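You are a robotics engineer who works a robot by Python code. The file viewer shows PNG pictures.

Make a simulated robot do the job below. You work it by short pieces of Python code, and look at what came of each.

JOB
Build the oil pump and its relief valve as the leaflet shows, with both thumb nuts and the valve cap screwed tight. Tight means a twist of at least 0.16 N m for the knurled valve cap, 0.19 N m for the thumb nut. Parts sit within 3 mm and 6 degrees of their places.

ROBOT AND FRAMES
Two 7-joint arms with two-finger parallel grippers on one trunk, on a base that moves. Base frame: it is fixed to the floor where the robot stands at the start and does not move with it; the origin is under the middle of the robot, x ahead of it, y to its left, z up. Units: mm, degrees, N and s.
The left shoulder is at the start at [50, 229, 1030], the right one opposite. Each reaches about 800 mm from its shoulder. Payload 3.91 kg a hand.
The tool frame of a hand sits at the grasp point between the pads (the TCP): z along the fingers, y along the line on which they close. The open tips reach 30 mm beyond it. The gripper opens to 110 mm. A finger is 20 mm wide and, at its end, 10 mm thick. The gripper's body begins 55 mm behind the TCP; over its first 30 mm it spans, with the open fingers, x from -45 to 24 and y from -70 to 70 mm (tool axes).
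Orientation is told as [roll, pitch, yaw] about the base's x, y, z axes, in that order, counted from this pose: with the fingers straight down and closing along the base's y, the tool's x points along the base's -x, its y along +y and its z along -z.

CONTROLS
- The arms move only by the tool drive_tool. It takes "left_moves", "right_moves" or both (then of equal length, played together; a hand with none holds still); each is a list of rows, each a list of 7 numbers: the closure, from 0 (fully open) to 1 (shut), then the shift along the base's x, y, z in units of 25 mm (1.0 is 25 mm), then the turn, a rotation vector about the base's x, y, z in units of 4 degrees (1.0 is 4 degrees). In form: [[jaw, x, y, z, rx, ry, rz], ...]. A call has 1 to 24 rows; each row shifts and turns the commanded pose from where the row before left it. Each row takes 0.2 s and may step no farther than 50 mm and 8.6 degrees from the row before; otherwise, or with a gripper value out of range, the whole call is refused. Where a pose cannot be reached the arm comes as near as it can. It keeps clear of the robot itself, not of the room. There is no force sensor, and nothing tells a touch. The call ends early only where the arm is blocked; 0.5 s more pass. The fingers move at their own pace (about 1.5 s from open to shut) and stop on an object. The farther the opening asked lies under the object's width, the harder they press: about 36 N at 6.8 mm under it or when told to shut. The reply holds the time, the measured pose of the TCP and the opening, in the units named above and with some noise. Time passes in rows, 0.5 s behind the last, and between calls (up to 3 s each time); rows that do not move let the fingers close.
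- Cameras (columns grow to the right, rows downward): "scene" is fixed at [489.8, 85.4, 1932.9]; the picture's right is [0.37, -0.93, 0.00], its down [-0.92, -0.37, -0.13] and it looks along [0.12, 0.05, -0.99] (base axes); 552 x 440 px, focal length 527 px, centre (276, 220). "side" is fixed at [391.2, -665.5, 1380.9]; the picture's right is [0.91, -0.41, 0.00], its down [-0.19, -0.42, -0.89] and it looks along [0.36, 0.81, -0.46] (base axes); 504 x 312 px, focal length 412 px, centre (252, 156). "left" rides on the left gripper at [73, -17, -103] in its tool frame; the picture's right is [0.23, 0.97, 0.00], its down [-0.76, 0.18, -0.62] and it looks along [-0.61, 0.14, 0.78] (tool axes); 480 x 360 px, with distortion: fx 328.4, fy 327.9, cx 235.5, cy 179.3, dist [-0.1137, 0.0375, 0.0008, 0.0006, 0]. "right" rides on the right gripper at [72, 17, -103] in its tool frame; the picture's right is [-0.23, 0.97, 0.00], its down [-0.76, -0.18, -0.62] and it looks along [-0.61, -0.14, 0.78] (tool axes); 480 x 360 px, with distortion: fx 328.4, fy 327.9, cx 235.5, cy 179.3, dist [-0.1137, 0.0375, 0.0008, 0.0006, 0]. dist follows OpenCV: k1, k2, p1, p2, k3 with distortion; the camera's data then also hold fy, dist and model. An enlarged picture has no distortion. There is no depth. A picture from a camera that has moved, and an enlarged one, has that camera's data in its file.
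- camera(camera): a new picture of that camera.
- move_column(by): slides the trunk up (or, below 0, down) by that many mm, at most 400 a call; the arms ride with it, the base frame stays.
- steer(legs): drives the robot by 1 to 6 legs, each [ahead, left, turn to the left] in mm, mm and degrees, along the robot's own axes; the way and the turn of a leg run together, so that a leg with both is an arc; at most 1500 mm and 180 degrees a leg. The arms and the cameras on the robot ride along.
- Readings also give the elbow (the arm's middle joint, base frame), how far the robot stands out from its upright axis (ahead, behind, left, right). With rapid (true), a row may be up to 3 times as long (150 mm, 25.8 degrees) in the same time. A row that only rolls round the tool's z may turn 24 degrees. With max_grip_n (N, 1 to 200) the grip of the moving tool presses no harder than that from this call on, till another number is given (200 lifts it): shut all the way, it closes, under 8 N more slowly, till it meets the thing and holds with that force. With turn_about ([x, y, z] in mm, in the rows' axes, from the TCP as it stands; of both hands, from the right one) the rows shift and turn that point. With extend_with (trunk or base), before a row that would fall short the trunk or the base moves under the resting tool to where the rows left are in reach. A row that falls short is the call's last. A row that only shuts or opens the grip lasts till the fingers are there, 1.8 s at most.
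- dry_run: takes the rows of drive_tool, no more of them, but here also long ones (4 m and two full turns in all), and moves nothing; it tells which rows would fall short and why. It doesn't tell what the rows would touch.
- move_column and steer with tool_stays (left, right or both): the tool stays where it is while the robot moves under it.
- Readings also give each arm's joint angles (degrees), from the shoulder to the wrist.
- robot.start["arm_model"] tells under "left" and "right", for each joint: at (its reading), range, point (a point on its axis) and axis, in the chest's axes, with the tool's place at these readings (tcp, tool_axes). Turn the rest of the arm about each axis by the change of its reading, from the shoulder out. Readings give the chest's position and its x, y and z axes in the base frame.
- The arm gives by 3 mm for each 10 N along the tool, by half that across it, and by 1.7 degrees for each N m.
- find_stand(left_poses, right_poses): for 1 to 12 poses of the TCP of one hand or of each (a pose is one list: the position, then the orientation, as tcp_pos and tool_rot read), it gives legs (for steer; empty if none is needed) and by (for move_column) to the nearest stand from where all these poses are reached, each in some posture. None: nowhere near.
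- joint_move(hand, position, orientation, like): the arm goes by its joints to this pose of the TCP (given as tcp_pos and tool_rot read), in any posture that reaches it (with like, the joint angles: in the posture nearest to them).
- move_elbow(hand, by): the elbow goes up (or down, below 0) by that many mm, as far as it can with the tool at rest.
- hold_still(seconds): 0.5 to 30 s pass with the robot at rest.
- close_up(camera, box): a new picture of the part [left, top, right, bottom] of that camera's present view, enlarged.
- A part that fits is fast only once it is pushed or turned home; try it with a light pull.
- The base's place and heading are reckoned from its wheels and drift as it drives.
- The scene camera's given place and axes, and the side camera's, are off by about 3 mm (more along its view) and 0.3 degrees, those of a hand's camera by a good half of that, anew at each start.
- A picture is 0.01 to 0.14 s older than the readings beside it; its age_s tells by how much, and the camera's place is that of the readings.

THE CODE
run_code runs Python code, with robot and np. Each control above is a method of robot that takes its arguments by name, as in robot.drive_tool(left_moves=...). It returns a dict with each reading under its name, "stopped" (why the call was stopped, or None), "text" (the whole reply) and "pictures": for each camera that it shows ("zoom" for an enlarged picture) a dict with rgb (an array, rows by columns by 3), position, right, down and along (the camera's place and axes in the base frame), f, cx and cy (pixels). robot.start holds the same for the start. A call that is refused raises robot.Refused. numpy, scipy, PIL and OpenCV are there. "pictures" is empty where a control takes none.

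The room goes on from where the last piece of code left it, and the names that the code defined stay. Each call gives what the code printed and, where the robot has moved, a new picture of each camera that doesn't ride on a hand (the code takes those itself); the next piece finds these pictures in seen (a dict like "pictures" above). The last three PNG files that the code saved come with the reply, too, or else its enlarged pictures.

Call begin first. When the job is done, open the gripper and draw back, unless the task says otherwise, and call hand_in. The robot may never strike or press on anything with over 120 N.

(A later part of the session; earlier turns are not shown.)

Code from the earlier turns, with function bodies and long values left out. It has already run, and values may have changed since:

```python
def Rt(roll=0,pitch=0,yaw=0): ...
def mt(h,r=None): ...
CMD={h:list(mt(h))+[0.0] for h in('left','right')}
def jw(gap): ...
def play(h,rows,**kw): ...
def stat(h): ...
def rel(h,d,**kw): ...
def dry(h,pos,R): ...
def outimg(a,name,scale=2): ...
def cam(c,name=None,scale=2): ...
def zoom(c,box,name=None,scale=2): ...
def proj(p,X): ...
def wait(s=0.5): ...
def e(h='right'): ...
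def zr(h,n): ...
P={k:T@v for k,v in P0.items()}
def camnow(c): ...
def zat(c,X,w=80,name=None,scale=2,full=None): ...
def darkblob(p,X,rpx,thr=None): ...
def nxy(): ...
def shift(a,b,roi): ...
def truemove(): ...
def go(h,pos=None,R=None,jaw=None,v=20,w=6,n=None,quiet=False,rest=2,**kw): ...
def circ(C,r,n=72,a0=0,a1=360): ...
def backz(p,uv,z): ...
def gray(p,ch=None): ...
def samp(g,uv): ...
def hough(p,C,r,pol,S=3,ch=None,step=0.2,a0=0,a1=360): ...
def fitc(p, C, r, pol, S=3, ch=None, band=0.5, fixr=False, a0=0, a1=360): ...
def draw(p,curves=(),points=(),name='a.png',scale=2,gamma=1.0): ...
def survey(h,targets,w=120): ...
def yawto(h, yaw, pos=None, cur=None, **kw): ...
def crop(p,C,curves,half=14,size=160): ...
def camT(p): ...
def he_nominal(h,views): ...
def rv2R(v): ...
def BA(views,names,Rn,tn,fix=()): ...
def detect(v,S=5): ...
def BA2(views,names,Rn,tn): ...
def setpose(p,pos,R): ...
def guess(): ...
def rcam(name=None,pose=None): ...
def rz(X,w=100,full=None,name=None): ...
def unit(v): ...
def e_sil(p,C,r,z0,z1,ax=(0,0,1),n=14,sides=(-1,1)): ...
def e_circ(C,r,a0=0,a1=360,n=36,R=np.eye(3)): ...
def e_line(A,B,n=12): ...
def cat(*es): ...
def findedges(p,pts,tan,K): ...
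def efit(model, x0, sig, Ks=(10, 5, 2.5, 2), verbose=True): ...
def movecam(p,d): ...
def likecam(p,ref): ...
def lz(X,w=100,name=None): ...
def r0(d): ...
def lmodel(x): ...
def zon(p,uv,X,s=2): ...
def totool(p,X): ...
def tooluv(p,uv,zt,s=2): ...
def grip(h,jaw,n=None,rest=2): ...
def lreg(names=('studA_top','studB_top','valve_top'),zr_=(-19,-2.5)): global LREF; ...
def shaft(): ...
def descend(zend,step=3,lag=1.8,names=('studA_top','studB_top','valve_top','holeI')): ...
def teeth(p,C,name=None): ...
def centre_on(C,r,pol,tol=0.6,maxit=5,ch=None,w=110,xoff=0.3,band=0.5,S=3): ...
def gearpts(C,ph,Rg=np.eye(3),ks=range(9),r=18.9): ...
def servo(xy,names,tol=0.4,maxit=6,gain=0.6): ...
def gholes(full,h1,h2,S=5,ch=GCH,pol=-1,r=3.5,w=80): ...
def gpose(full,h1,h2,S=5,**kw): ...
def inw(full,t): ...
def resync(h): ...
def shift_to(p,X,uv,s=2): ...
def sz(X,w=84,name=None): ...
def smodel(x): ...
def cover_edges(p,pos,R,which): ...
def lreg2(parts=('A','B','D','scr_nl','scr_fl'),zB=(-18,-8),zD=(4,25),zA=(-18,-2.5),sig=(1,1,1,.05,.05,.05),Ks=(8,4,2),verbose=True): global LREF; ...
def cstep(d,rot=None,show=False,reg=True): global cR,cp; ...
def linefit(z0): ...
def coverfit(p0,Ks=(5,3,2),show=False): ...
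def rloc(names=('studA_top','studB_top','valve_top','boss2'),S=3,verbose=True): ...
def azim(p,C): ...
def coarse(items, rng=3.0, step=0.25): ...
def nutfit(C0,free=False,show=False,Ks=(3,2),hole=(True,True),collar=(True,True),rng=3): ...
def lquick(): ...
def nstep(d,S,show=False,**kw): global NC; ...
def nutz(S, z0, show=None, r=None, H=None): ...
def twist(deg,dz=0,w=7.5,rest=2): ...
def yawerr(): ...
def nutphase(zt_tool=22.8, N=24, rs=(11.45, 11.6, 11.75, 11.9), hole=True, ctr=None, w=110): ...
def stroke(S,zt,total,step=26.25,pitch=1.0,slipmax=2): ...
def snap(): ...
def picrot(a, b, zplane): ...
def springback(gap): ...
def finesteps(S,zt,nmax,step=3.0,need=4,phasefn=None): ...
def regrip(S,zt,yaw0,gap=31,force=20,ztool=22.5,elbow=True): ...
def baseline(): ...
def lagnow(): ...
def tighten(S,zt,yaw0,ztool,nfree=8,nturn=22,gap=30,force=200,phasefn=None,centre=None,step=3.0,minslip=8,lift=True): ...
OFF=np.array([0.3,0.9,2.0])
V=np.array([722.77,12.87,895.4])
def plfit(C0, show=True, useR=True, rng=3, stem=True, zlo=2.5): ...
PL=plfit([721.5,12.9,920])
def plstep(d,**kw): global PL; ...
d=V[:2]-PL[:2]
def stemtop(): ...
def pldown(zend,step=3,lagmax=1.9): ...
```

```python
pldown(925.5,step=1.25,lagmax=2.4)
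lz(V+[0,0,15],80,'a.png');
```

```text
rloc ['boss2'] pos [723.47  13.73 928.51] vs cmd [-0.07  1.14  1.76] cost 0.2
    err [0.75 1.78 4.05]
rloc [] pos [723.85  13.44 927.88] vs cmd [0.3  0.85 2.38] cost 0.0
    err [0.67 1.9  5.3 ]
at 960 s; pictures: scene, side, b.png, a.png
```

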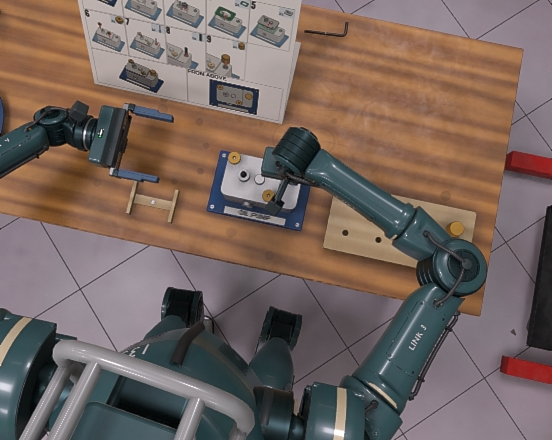

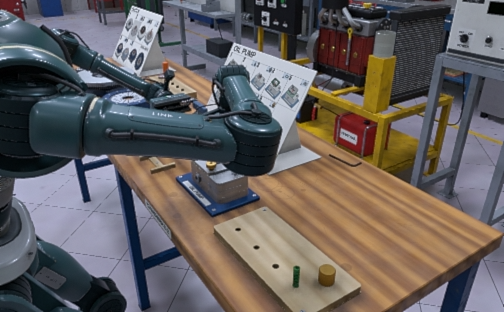

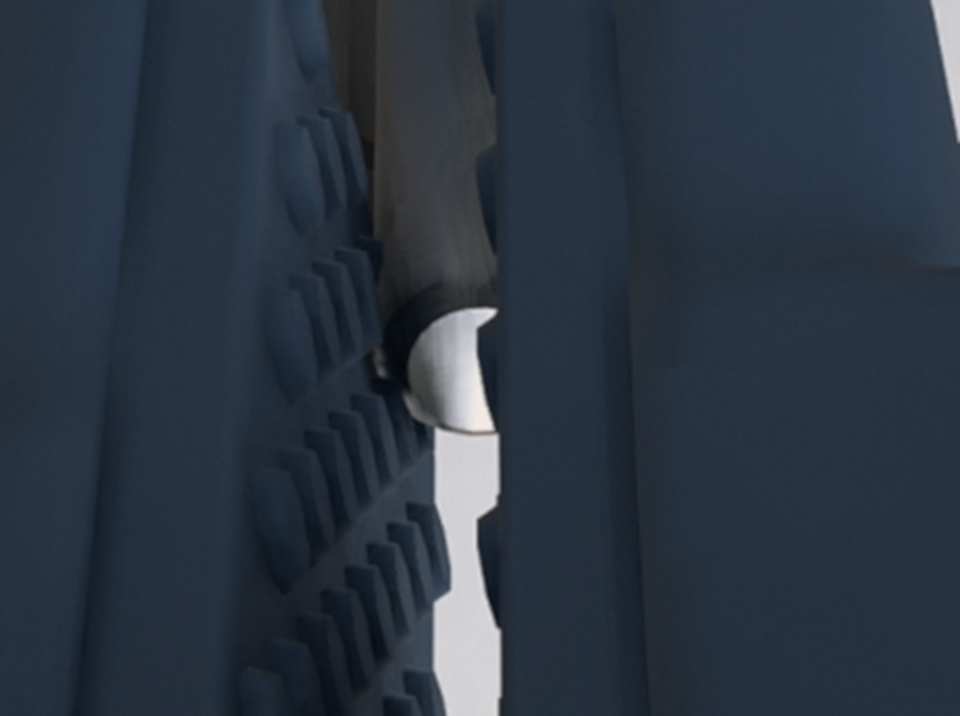

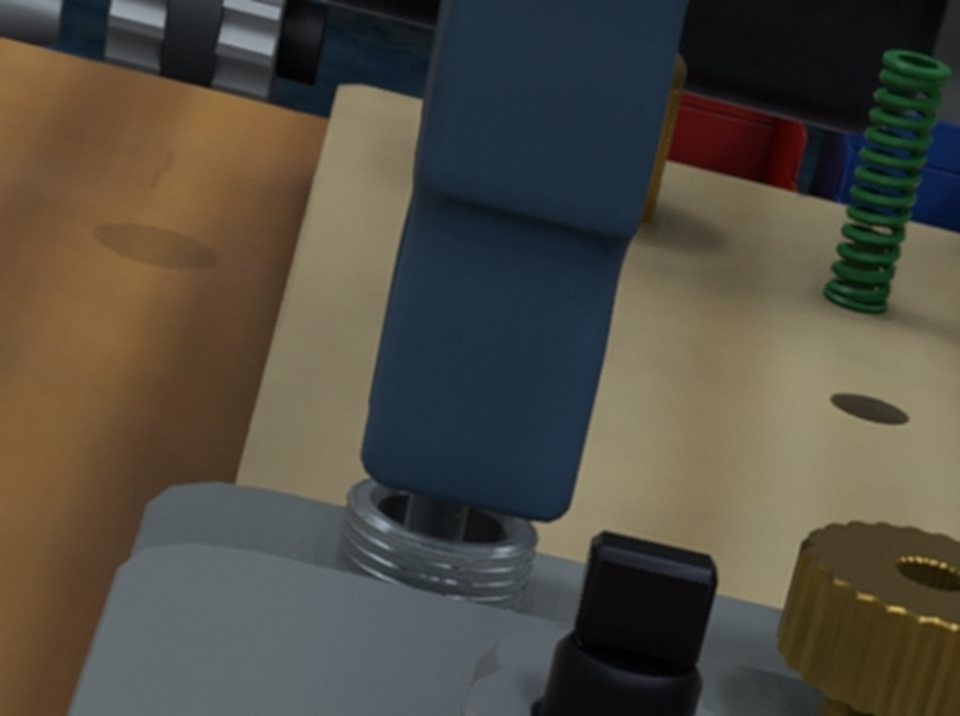

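```python
rel('right',[0,0,2.2],v=1.5)
grip('right',jw(26),rest=3)
rel('right',[0,0,35],v=5)
full=rloc(('boss2','valve_top'),S=4)
g=rz(V+[0,0,8],90,full,'b.png')
lquick();q=lz(V+[0,0,10],80)
ST=np.array([V[0],V[1],909.5])
def model(x): return [(q,cat(e_sil(q,x,2.9,-11,-1.5,n=10),e_circ(x,2.1,n=16))),(g,cat(e_sil(g,x,2.9,-11,-1.5,n=10),e_circ(x,2.1,n=16)))]
ST=efit(model,ST+coarse(model(ST),2.5),[2,2,2],Ks=(4,3,2));print(ST-V)
draw(q,[model(ST)[0][1][0]],name='a.png');draw(g,[model(ST)[1][1][0]],name='b.png');
```

```text
right pos [724.51  15.39 932.8 ] rpy [-0.1 -0.1 -0. ] err [0.97 2.8  5.1 ] [-0.1 -0.1 -0. ] gap 4.5 q [77.3, 28.7, -83.1, 97.0, -101.1, 91.9, -112.8]
gap 25.5
right pos [723.24  12.06 966.  ] rpy [-0.  -0.1  0. ] err [-0.31 -0.54  3.3 ] [ 0.  -0.1  0. ] gap 25.5 q [80.2, 29.1, -81.1, 98.0, -98.0, 95.0, -112.4]
rloc ['boss2', 'valve_top'] pos [722.59  11.31 962.39] vs cmd [-0.96 -1.28 -0.31] cost 5.9
  fit [722.9   13.04 909.43] inl 57/72
[ 0.13  0.17 14.03]
at 965 s; pictures: scene, side, a.png, b.png
```

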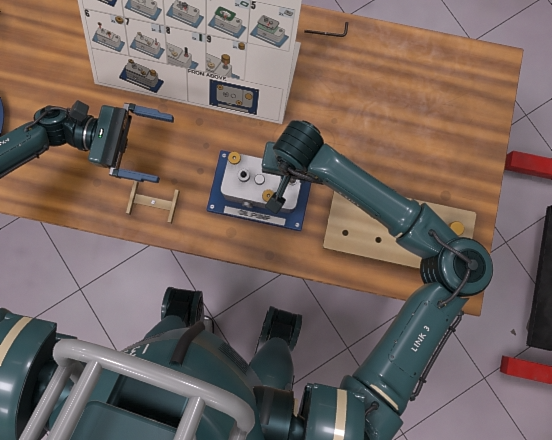

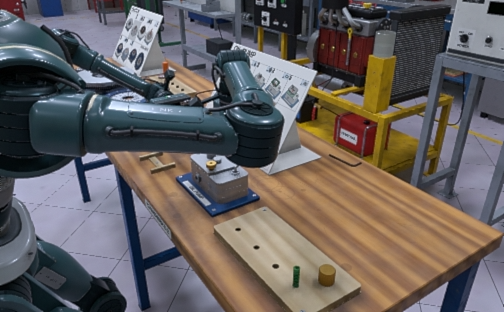

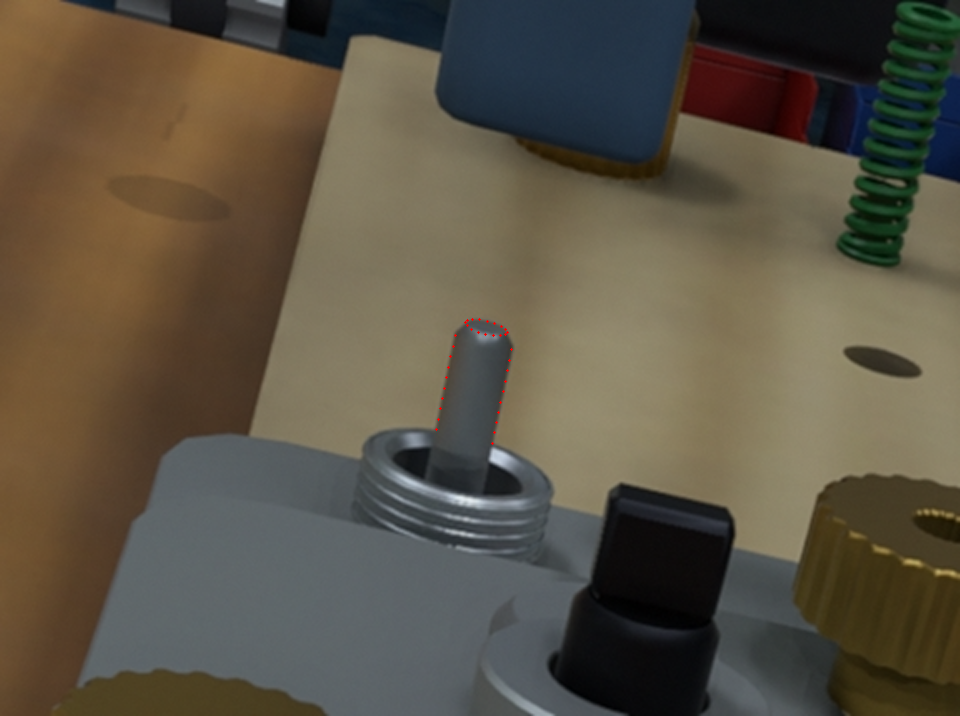

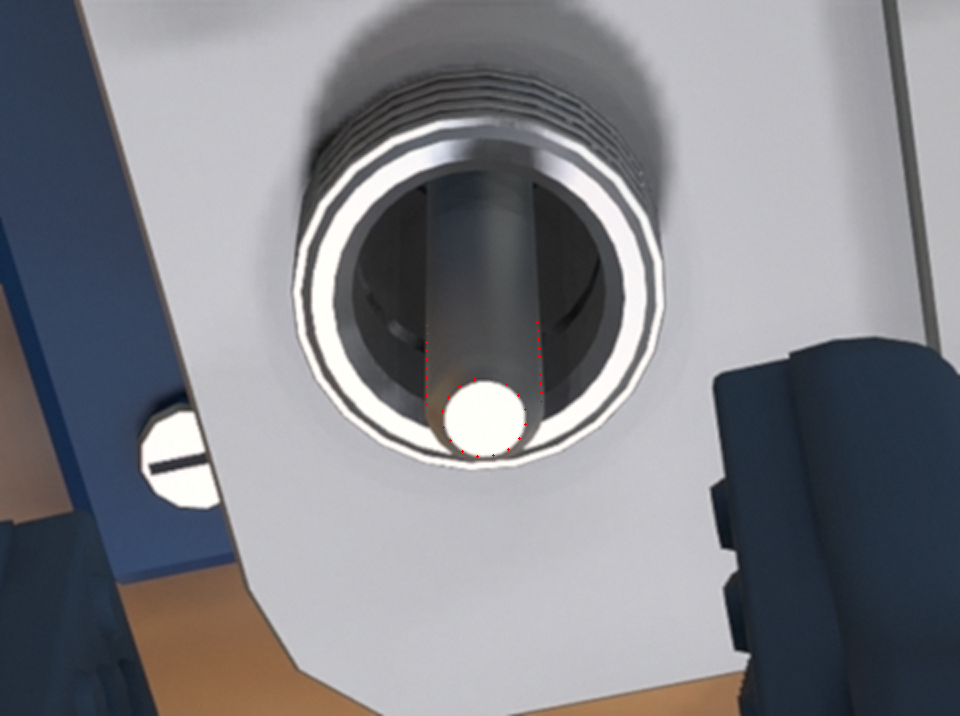

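```python
P['stem_top']=ST.copy()
go('right',[722.8,12,985],v=12,quiet=True)
go('right',[646,-311.5,985],v=22,quiet=True)
go('right',[646,-311.5,935],v=12)
full=rcam('c.png');SP=np.array([646,-311.5,881.])
g=rz(SP-[0,0,15],110,full,'a.png');s_=sz(SP-[0,0,20],84,'b.png')
```

```text
right pos [ 644.25 -309.27  937.6 ] rpy [-0.1 -0.1 -0. ] err [-1.75  2.23  2.6 ] [-0.1 -0.1 -0. ] gap 25.5 q [69.0, 82.7, -77.2, 110.0, -95.3, 83.2, -152.9]
at 971 s; pictures: scene, side, c.png, a.png, b.png
```

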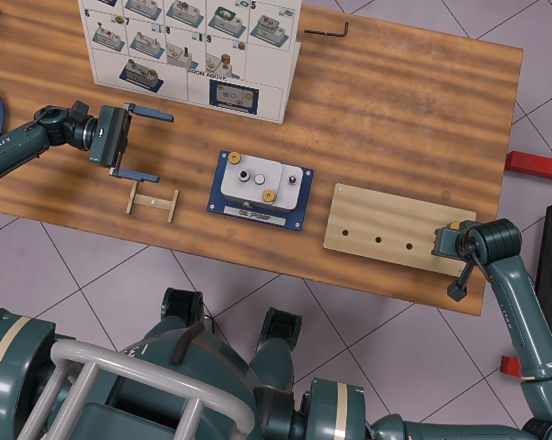

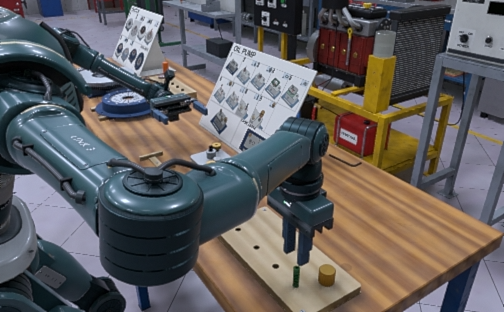

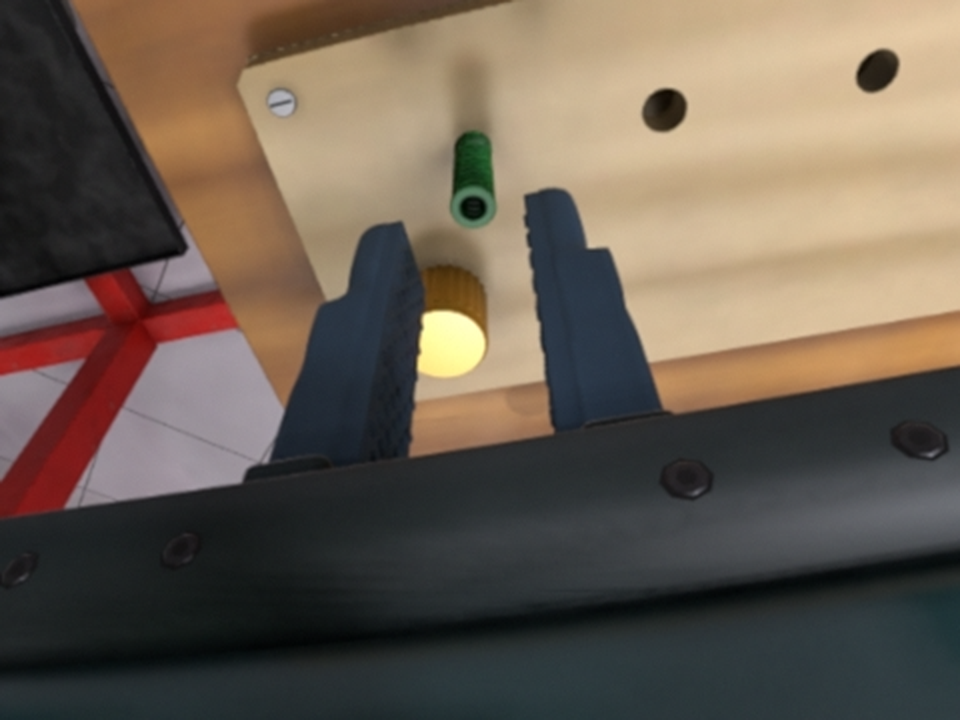

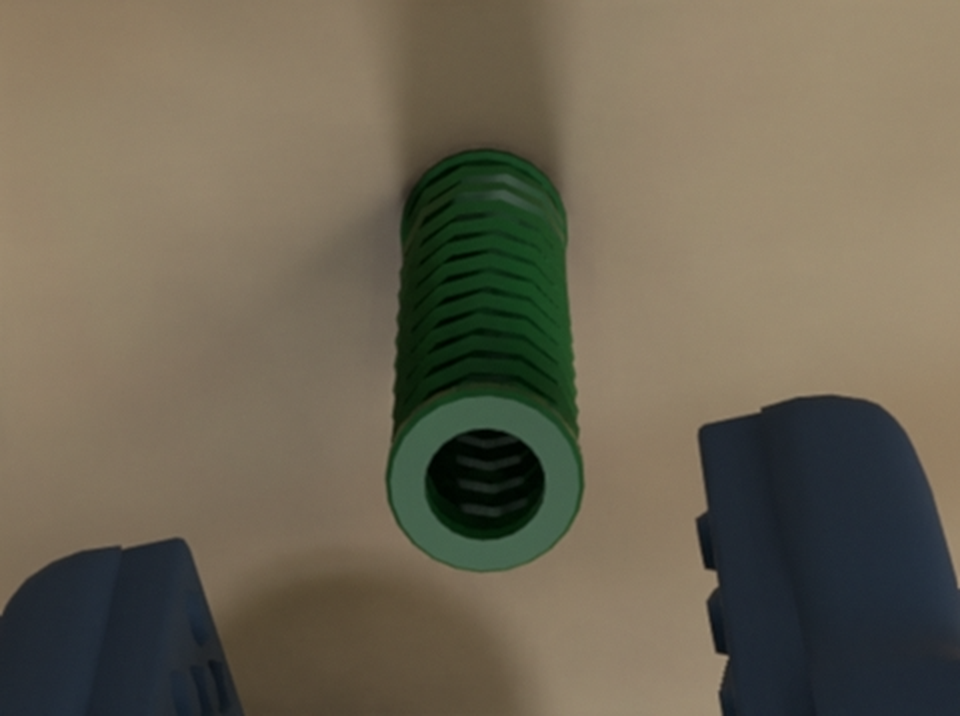

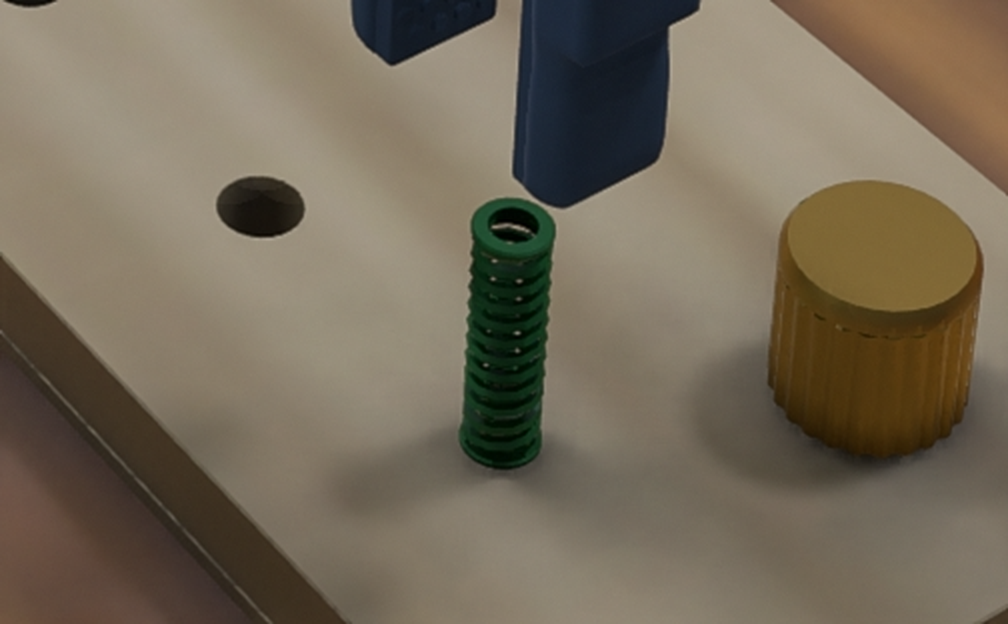

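```python
def model(x):
    C=x[:3];ro,ri,L=x[3:6];out=[]
    for p_ in (g,s_):
        az=azim(p_,C);out.append((p_,cat(e_circ(C,ro,az+100,az+260,14),e_circ(C,ri,n=20),e_circ(C-[0,0,L],ro,az-60,az+60,12))))
    return out
x0=np.r_[SP,5.9,3.6,43];x0[:3]+=coarse(model(x0),3)
x=efit(model,x0,[2,2,2,.5,.5,3],Ks=(6,4,2))
for (p_,e_),nm in zip(model(x),('a.png','b.png')): draw(p_,[e_[0]],name=nm)
print(totool(g,x[:3]))
```

```text
fit [ 648.39 -311.58  878.49    6.06    3.72   42.51] inl 64/92
[-3.22 -0.58 56.79]
at 971 s; pictures: a.png, b.png
```

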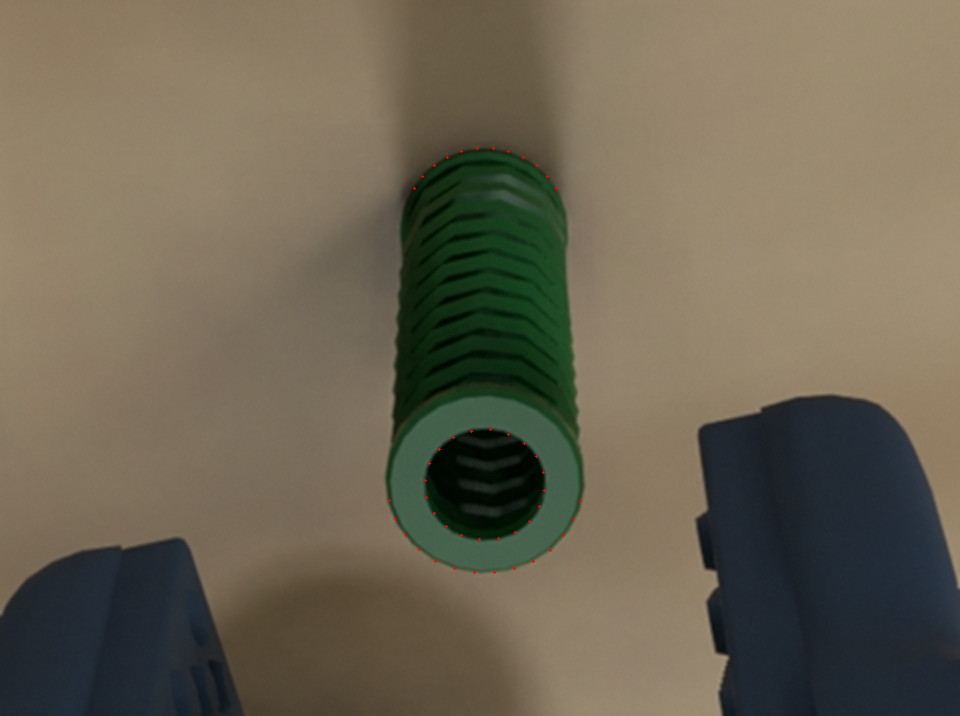

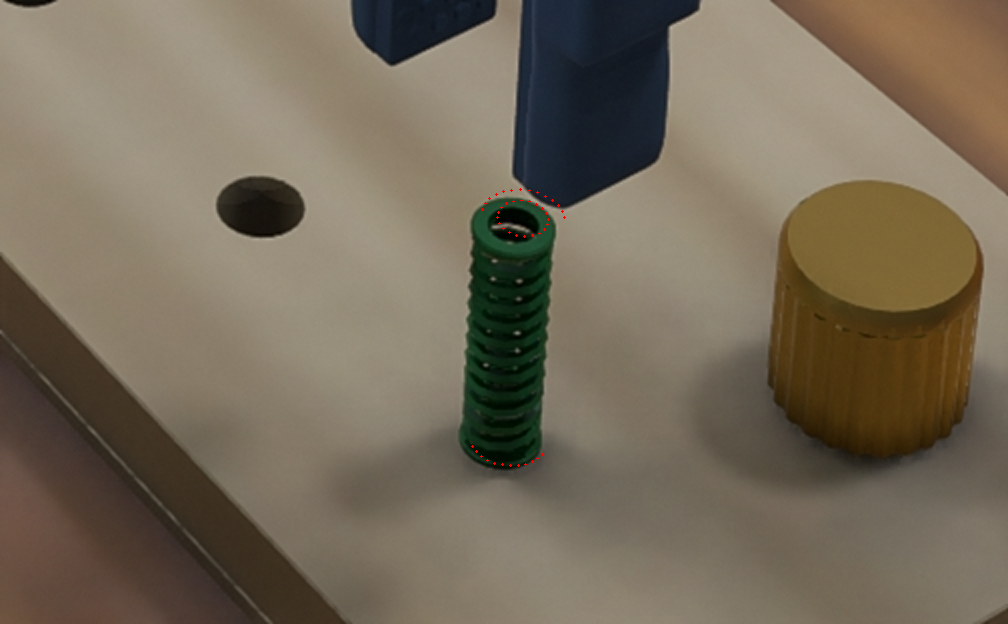

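```python
def sprR(g,x0,zb=838.5):
    def model(x):
        C=x[:3];ro,ri=x[3:5];az=azim(g,C)
        return [(g,cat(e_circ(C,ro,az+100,az+260,14),e_circ(C,ri,n=20),e_circ([C[0],C[1],zb+0.3],ro,az-60,az+60,12)))]
    x0=np.array(x0,float)
    x=efit(model,x0,[2,2,2,.5,.5],Ks=(8,4,2));return x,model(x)
x,m=sprR(g,[647,-311.4,881,6,3.65]);print(totool(g,x[:3]))
SP=x[:3].copy()
t=totool(g,SP);d=g['pose'][1]@np.array([t[0],t[1],0]);print(d)
go('right',[CMD['right'][0][0]+0.8*d[0],CMD['right'][0][1]+0.8*d[1],916],v=5,quiet=True)
g,f=centre_on(SP,3.65,1,tol=0.5,maxit=4,w=110,S=3)
x,m=sprR(g,[*f['C'],6,3.65]);print(totool(g,x[:3]));SP=x[:3].copy()
draw(g,[m[0][1][0]],name='a.png');s_=sz(SP-[0,0,10],84,'b.png')
```

```text
fit [ 647.4  -311.35  880.55    6.01    3.68] inl 46/46
[-2.23 -0.35 54.72]
[ 2.23 -0.35  0.  ]
in tool [ 1.06  0.26 35.62] r 3.71 inl 1.00
  fit [ 646.73 -311.42  880.62    6.      3.68] inl 36/46
[ 1.12  0.26 35.56]
at 972 s; pictures: scene, side, a.png, b.png
```

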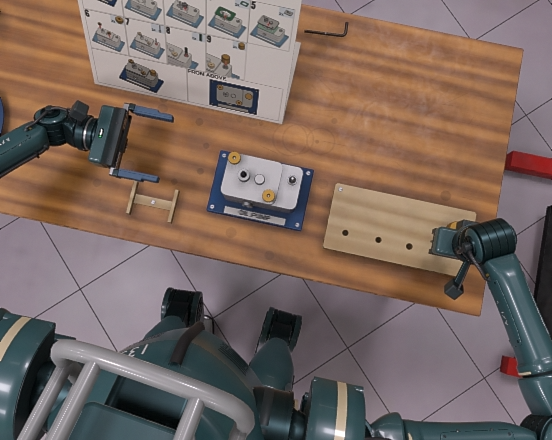

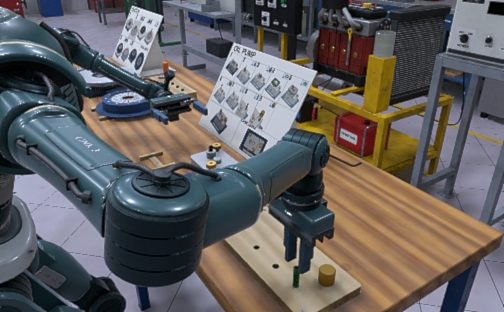

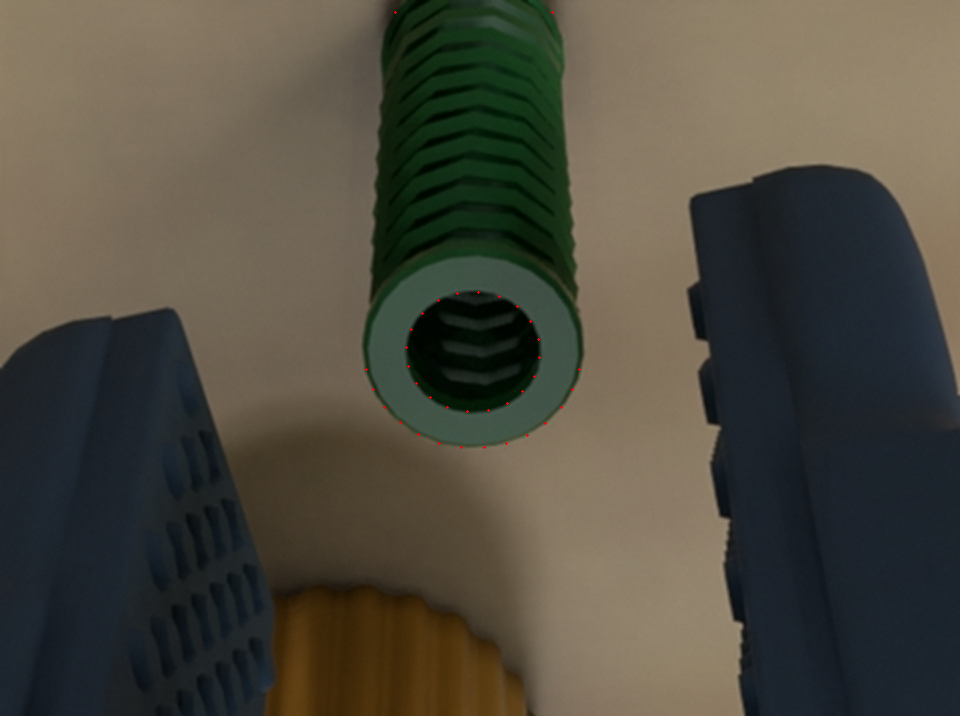

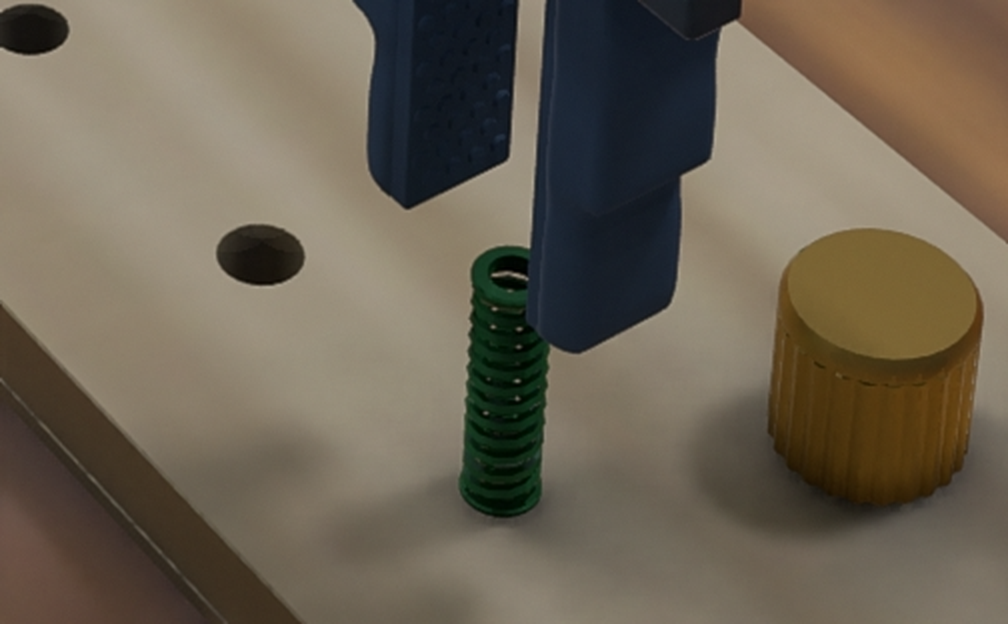

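```python
go('right',[CMD['right'][0][0]-0.7,CMD['right'][0][1],899.5],v=4,quiet=True)
g,f=centre_on(SP,3.68,1,tol=0.35,maxit=6,w=110,S=3)
grip('right',1.0,14,rest=4)
full=rcam();g=rz(SP,110,full);f=fitc(g,SP,3.68,1,S=2);print('held',totool(g,f['C']),f['r'],f['inl'])
rel('right',[0,0,25],v=2.5,quiet=True)
rel('right',[0,0,25],v=6)
full=rcam();g=rz(inw(full,[0,0,35]),110,full,'a.png');sz(SP+[0,0,25],84,'b.png');
```

```text
in tool [ 1.87  1.23 19.59] r 3.70 inl 1.00
in tool [ 0.49 -0.42 19.46] r 3.70 inl 0.99
in tool [ 0.54 -0.54 19.46] r 3.69 inl 1.00
in tool [ 0.72  0.31 19.64] r 3.70 inl 1.00
gap 11.5
held [ 0.63  0.11 19.64] 3.7075884949225397 0.9861111111111112
right pos [ 646.41 -310.25  952.4 ] rpy [ 0.  -0.2  0. ] err [0.84 1.33 2.9 ] [ 0.  -0.2  0. ] gap 11.5 q [69.4, 82.7, -74.8, 110.0, -94.2, 85.8, -153.1]
at 982 s; pictures: scene, side, a.png, b.png
```

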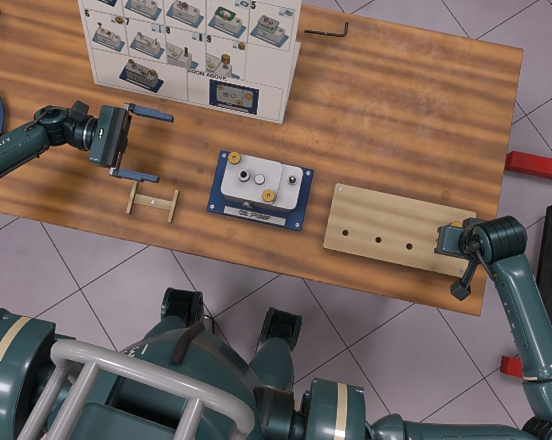

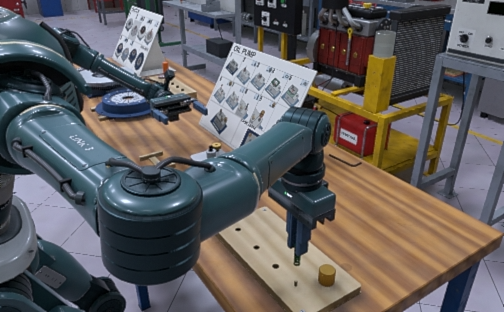

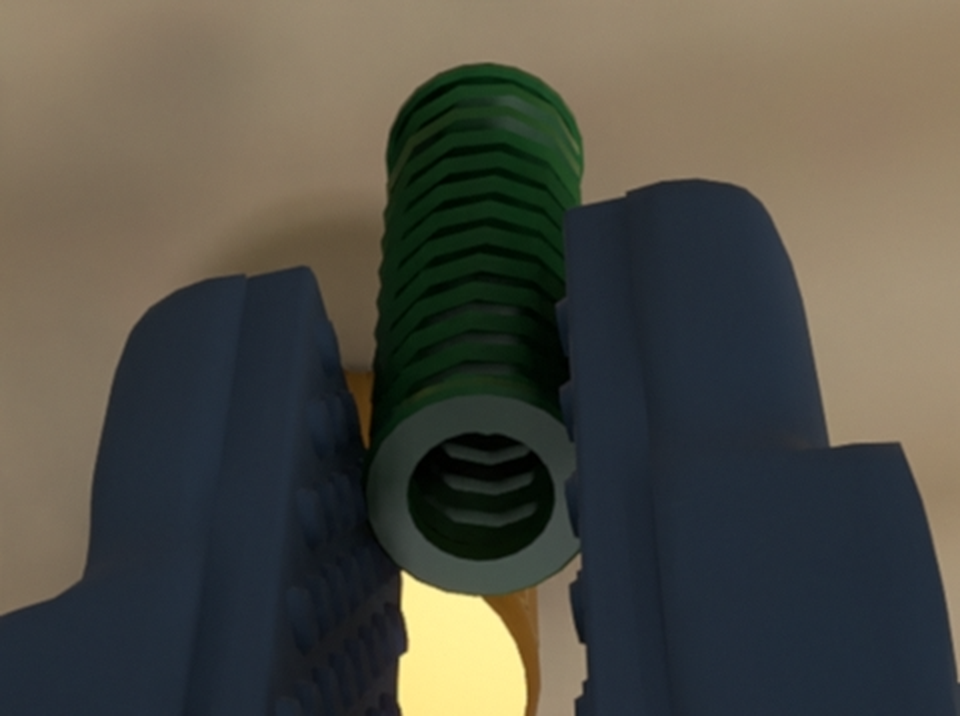

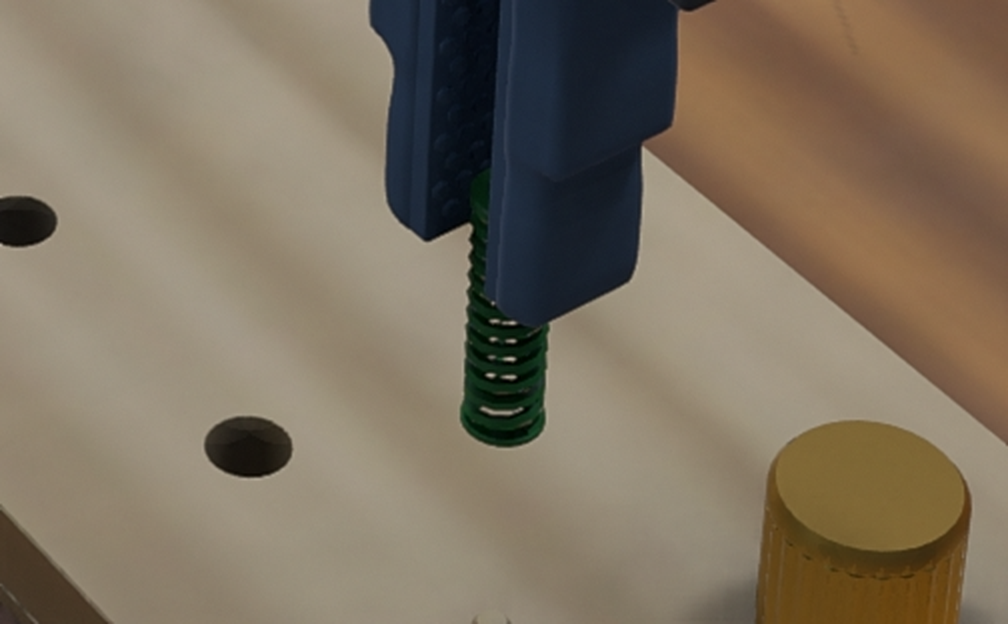

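```python
go('right',[646,-311.5,992],v=12,quiet=True)
go('right',[723.5,12.7,992],v=20,quiet=True)
go('right',[723.5,12.7,981],v=4)
def sprfit(B0,show=True,rng=2.5,L=42.0,zlo=0.3,side=True,bottom=True):
    # B: centre of the spring's lower end
    B0=np.array(B0,float);lquick();q=lz(B0+[0,0,6],80);full=rloc(('boss2','valve_top'),S=4);g=rz(B0+[0,0,20],110,full);ps=[q,g]
    if side: ps.append(sz(B0+[0,0,6],84))
    def model(x):
        B=x[:3];ax=unit([x[3]/100,x[4]/100,1]);out=[]
        for p_ in ps:
            az=azim(p_,B);es=[]
            if bottom: es+=[e_circ(B+[0,0,0.25],5.9,az-80,az+80,20),e_sil(p_,B,6.0,0.4,0.9,n=2)]
            if p_ is g: es+=[e_circ(B+ax*L,3.7,n=20),e_circ(B+ax*L,5.9,az+130,az+230,8)]
            if es: out.append((p_,cat(*es)))
        return out
    B0=B0+coarse(model(np.r_[B0,0,0]),rng)
    x=efit(model,np.r_[B0,0,0],[3,3,3,2,2],Ks=(5,3,2))
    if show:
        for (p_,e_),nm in zip(model(x),('a.png','b.png','c.png')): draw(p_,[e_[0],circ(P['stem_top'],2.1)],name=nm)
    return x
SB=sprfit([722.5,12.8,919.5]);print(SB[:3]-P['stem_top'])
```

```text
right pos [722.37  14.13 982.6 ] rpy [-0.1 -0.1 -0. ] err [-1.13  1.43  1.6 ] [-0.1 -0.1 -0. ] gap 11.5 q [82.5, 29.0, -80.5, 98.2, -95.8, 96.6, -111.9]
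rloc ['boss2'] pos [722.22  12.53 980.49] vs cmd [-1.28 -0.17 -0.51] cost 0.4
  fit [722.    12.66 919.02  -1.23  -0.03] inl 94/100
[-0.9  -0.38  9.59]
at 988 s; pictures: scene, side, a.png, b.png, c.png
```

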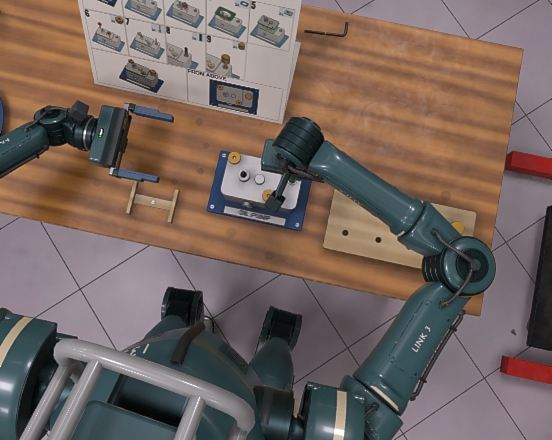

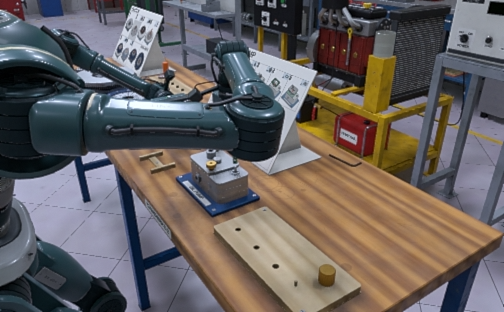

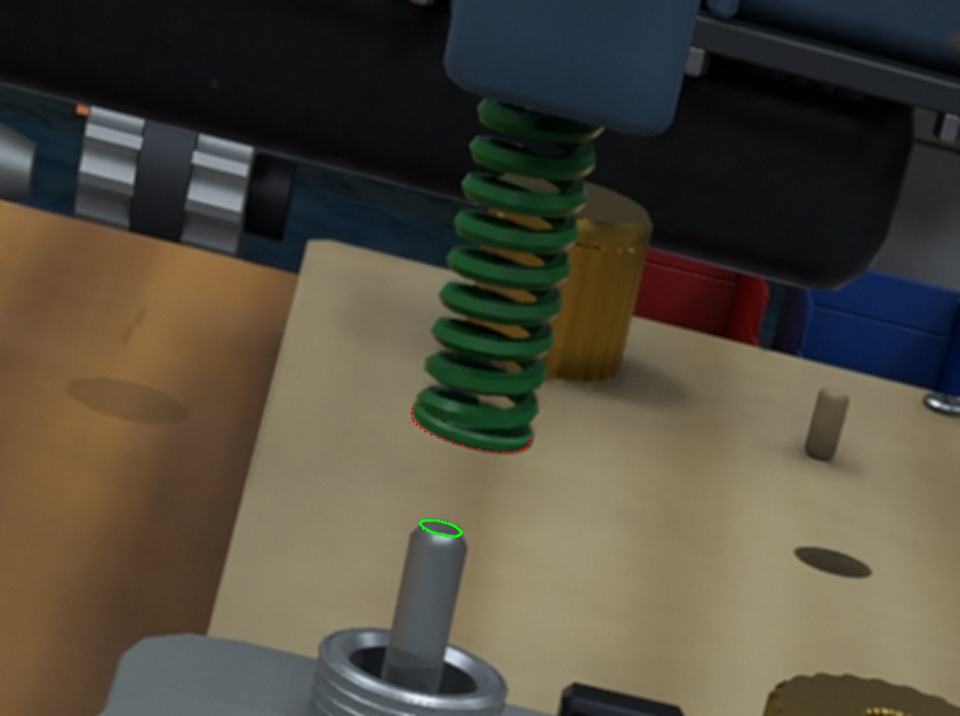

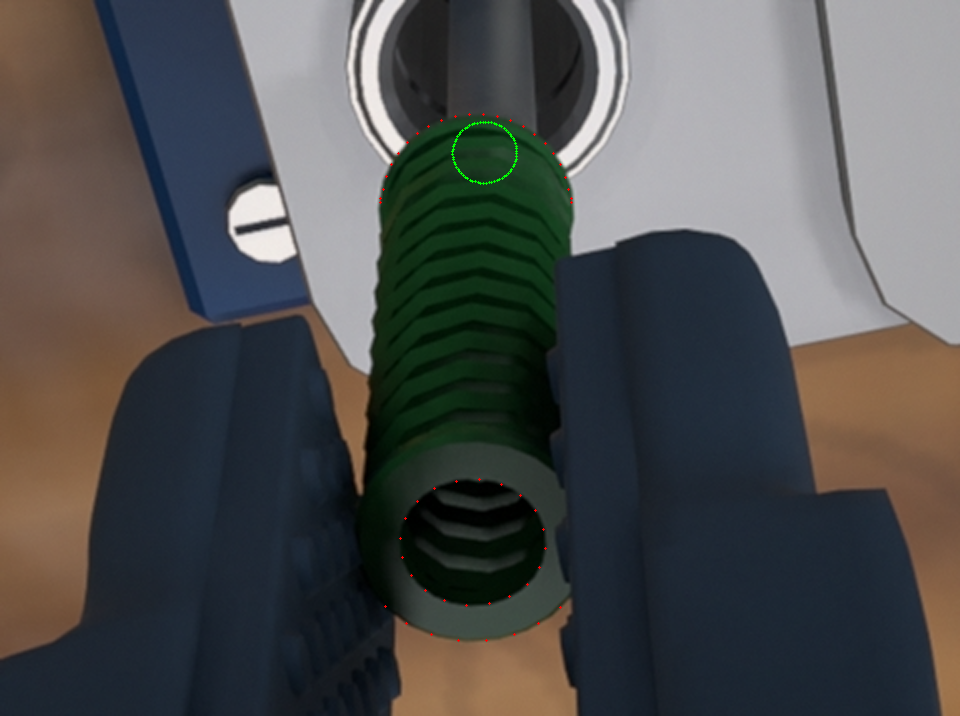

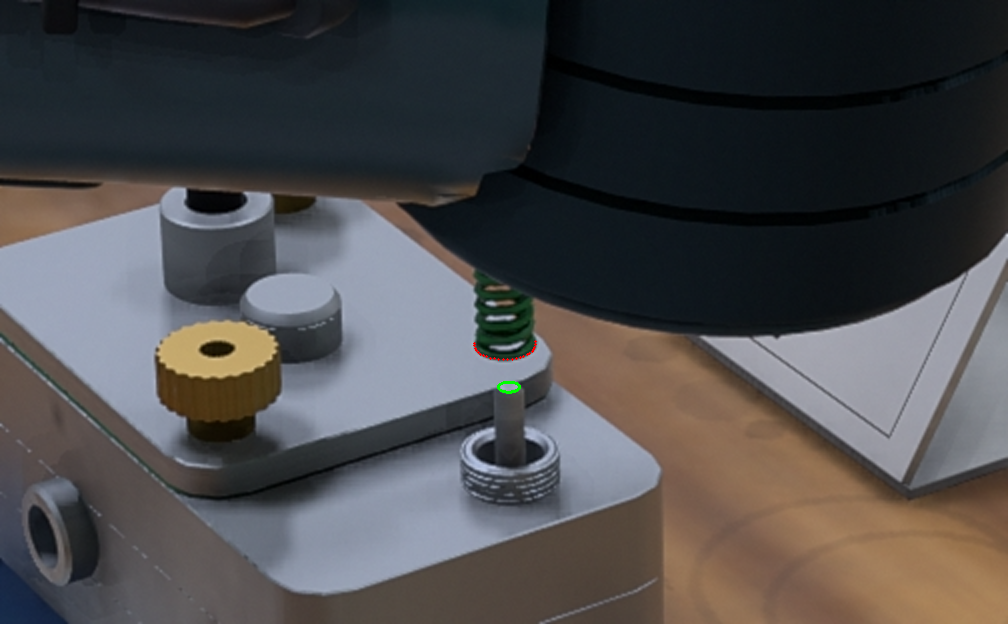

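```python
def spstep(d,**kw):
    global SB
    d=np.array(d,float);rel('right',d,v=2,quiet=True);SB=sprfit(SB[:3]+d,**kw);print('  off stem',SB[:3]-P['stem_top'],'cmd',CMD['right'][0],'bottom-cmd %.2f'%(SB[2]-CMD['right'][0][2]))
spstep([0.4,0.15,-5],show=False)
for dz in (-3,-2.5,-3):
    d=(P['stem_top']-SB[:3])[:2]
    if np.abs(d).max()>1.3: print('too far');break
    spstep([*(0.4*d),dz],show=(dz==-3))
```

```text
rloc ['boss2', 'valve_top'] pos [722.16  13.57 976.46] vs cmd [-1.74  0.72  0.46] cost 6.9
  fit [722.24  13.76 914.24  -0.92  -0.38] inl 99/100
  off stem [-0.66  0.72  4.81] cmd [723.9   12.85 976.  ] bottom-cmd -61.76
rloc ['boss2', 'valve_top'] pos [723.27  13.73 972.78] vs cmd [-0.89  1.17 -0.22] cost 6.1
  fit [723.38  13.9  910.5   -0.86  -0.33] inl 97/100
  off stem [0.49 0.86 1.07] cmd [724.16  12.56 973.  ] bottom-cmd -62.50
rloc ['boss2', 'valve_top'] pos [723.35  13.76 971.24] vs cmd [-0.62  1.54  0.74] cost 7.5
  fit [723.43  13.96 909.03  -0.94  -0.41] inl 98/100
  off stem [ 0.53  0.92 -0.4 ] cmd [723.97  12.22 970.5 ] bottom-cmd -61.47
rloc ['boss2'] pos [722.88  13.87 967.99] vs cmd [-0.88  2.02  0.49] cost 1.8
  fit [723.07  13.96 905.69  -0.94  -0.2 ] inl 87/100
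  off stem [ 0.18  0.93 -3.74] cmd [723.76  11.85 967.5 ] bottom-cmd -61.81
at 992 s; pictures: scene, side, a.png, b.png, c.png
```

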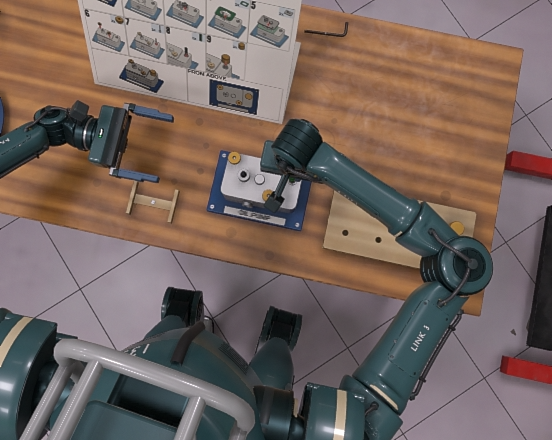

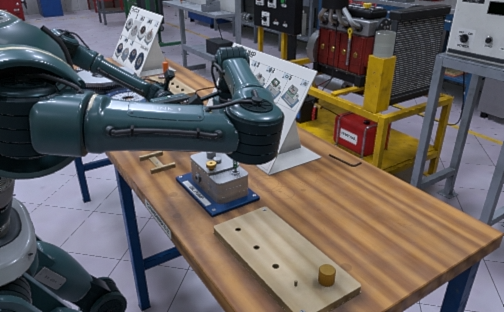

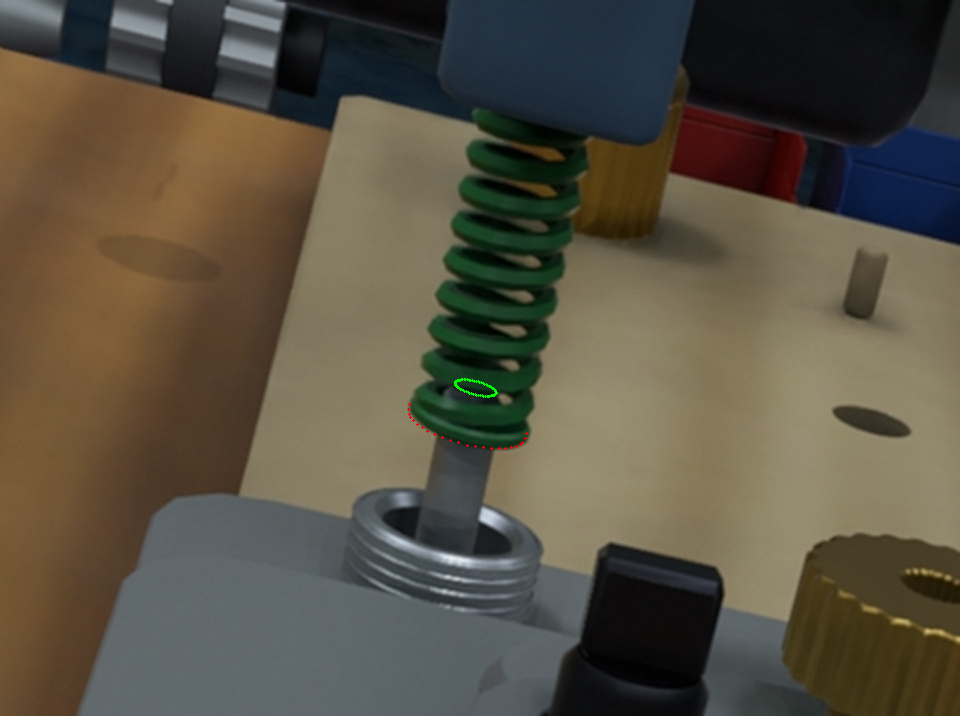

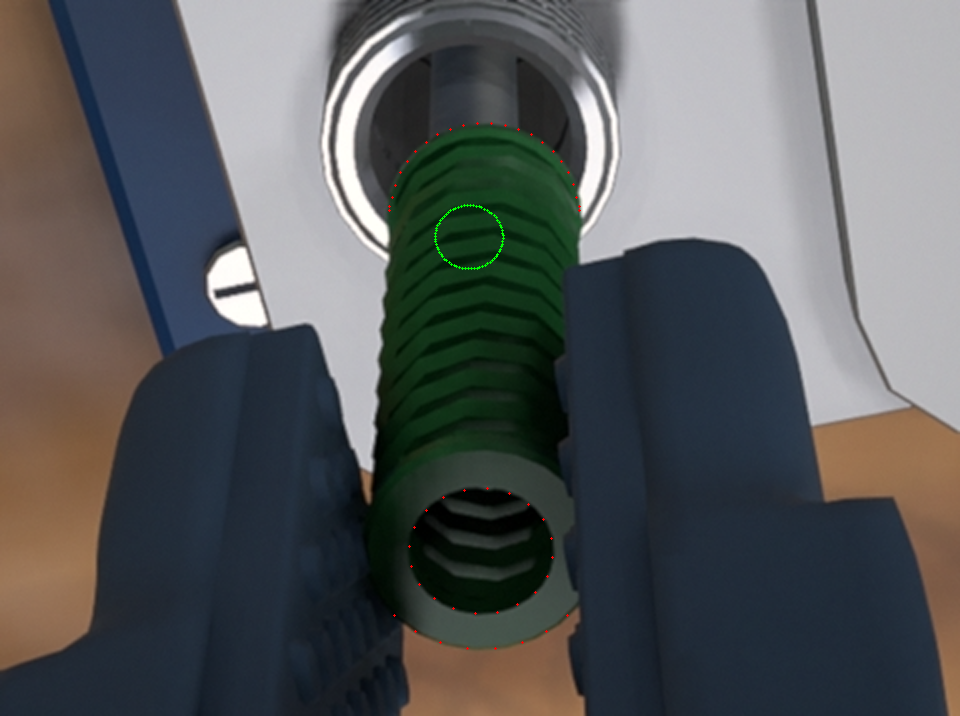

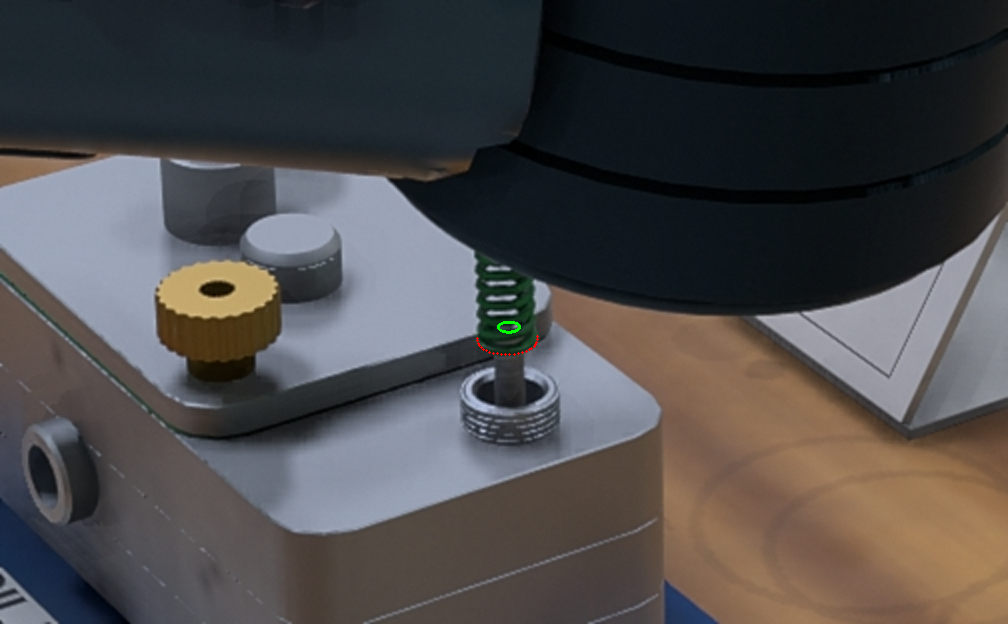

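```python
for dz in (-4,-4,-2.5):
    d=(V-SB[:3])[:2]
    spstep([*(0.35*d),dz],show=True)
```

```text
rloc ['boss2'] pos [721.75  13.56 963.47] vs cmd [-1.9   2.1  -0.03] cost 1.5
  fit [721.99  13.71 900.82  -0.63  -0.49] inl 84/100
  off stem [-0.9   0.68 -8.61] cmd [723.65  11.46 963.5 ] bottom-cmd -62.68
rloc ['boss2'] pos [722.73  12.56 960.05] vs cmd [-1.19  1.39  0.55] cost 0.5
  fit [722.85  12.79 898.48  -1.89  -0.32] inl 84/100
  off stem [ -0.04  -0.24 -10.95] cmd [723.92  11.17 959.5 ] bottom-cmd -61.02
rloc ['boss2'] pos [723.85  12.43 958.  ] vs cmd [-0.05  1.24  1.  ] cost 1.0
  fit [724.44  12.3  894.4   -0.06  -0.11] inl 69/100
  off stem [  1.55  -0.74 -15.02] cmd [723.89  11.19 957.  ] bottom-cmd -62.60
at 995 s; pictures: scene, side, a.png, b.png, c.png
```

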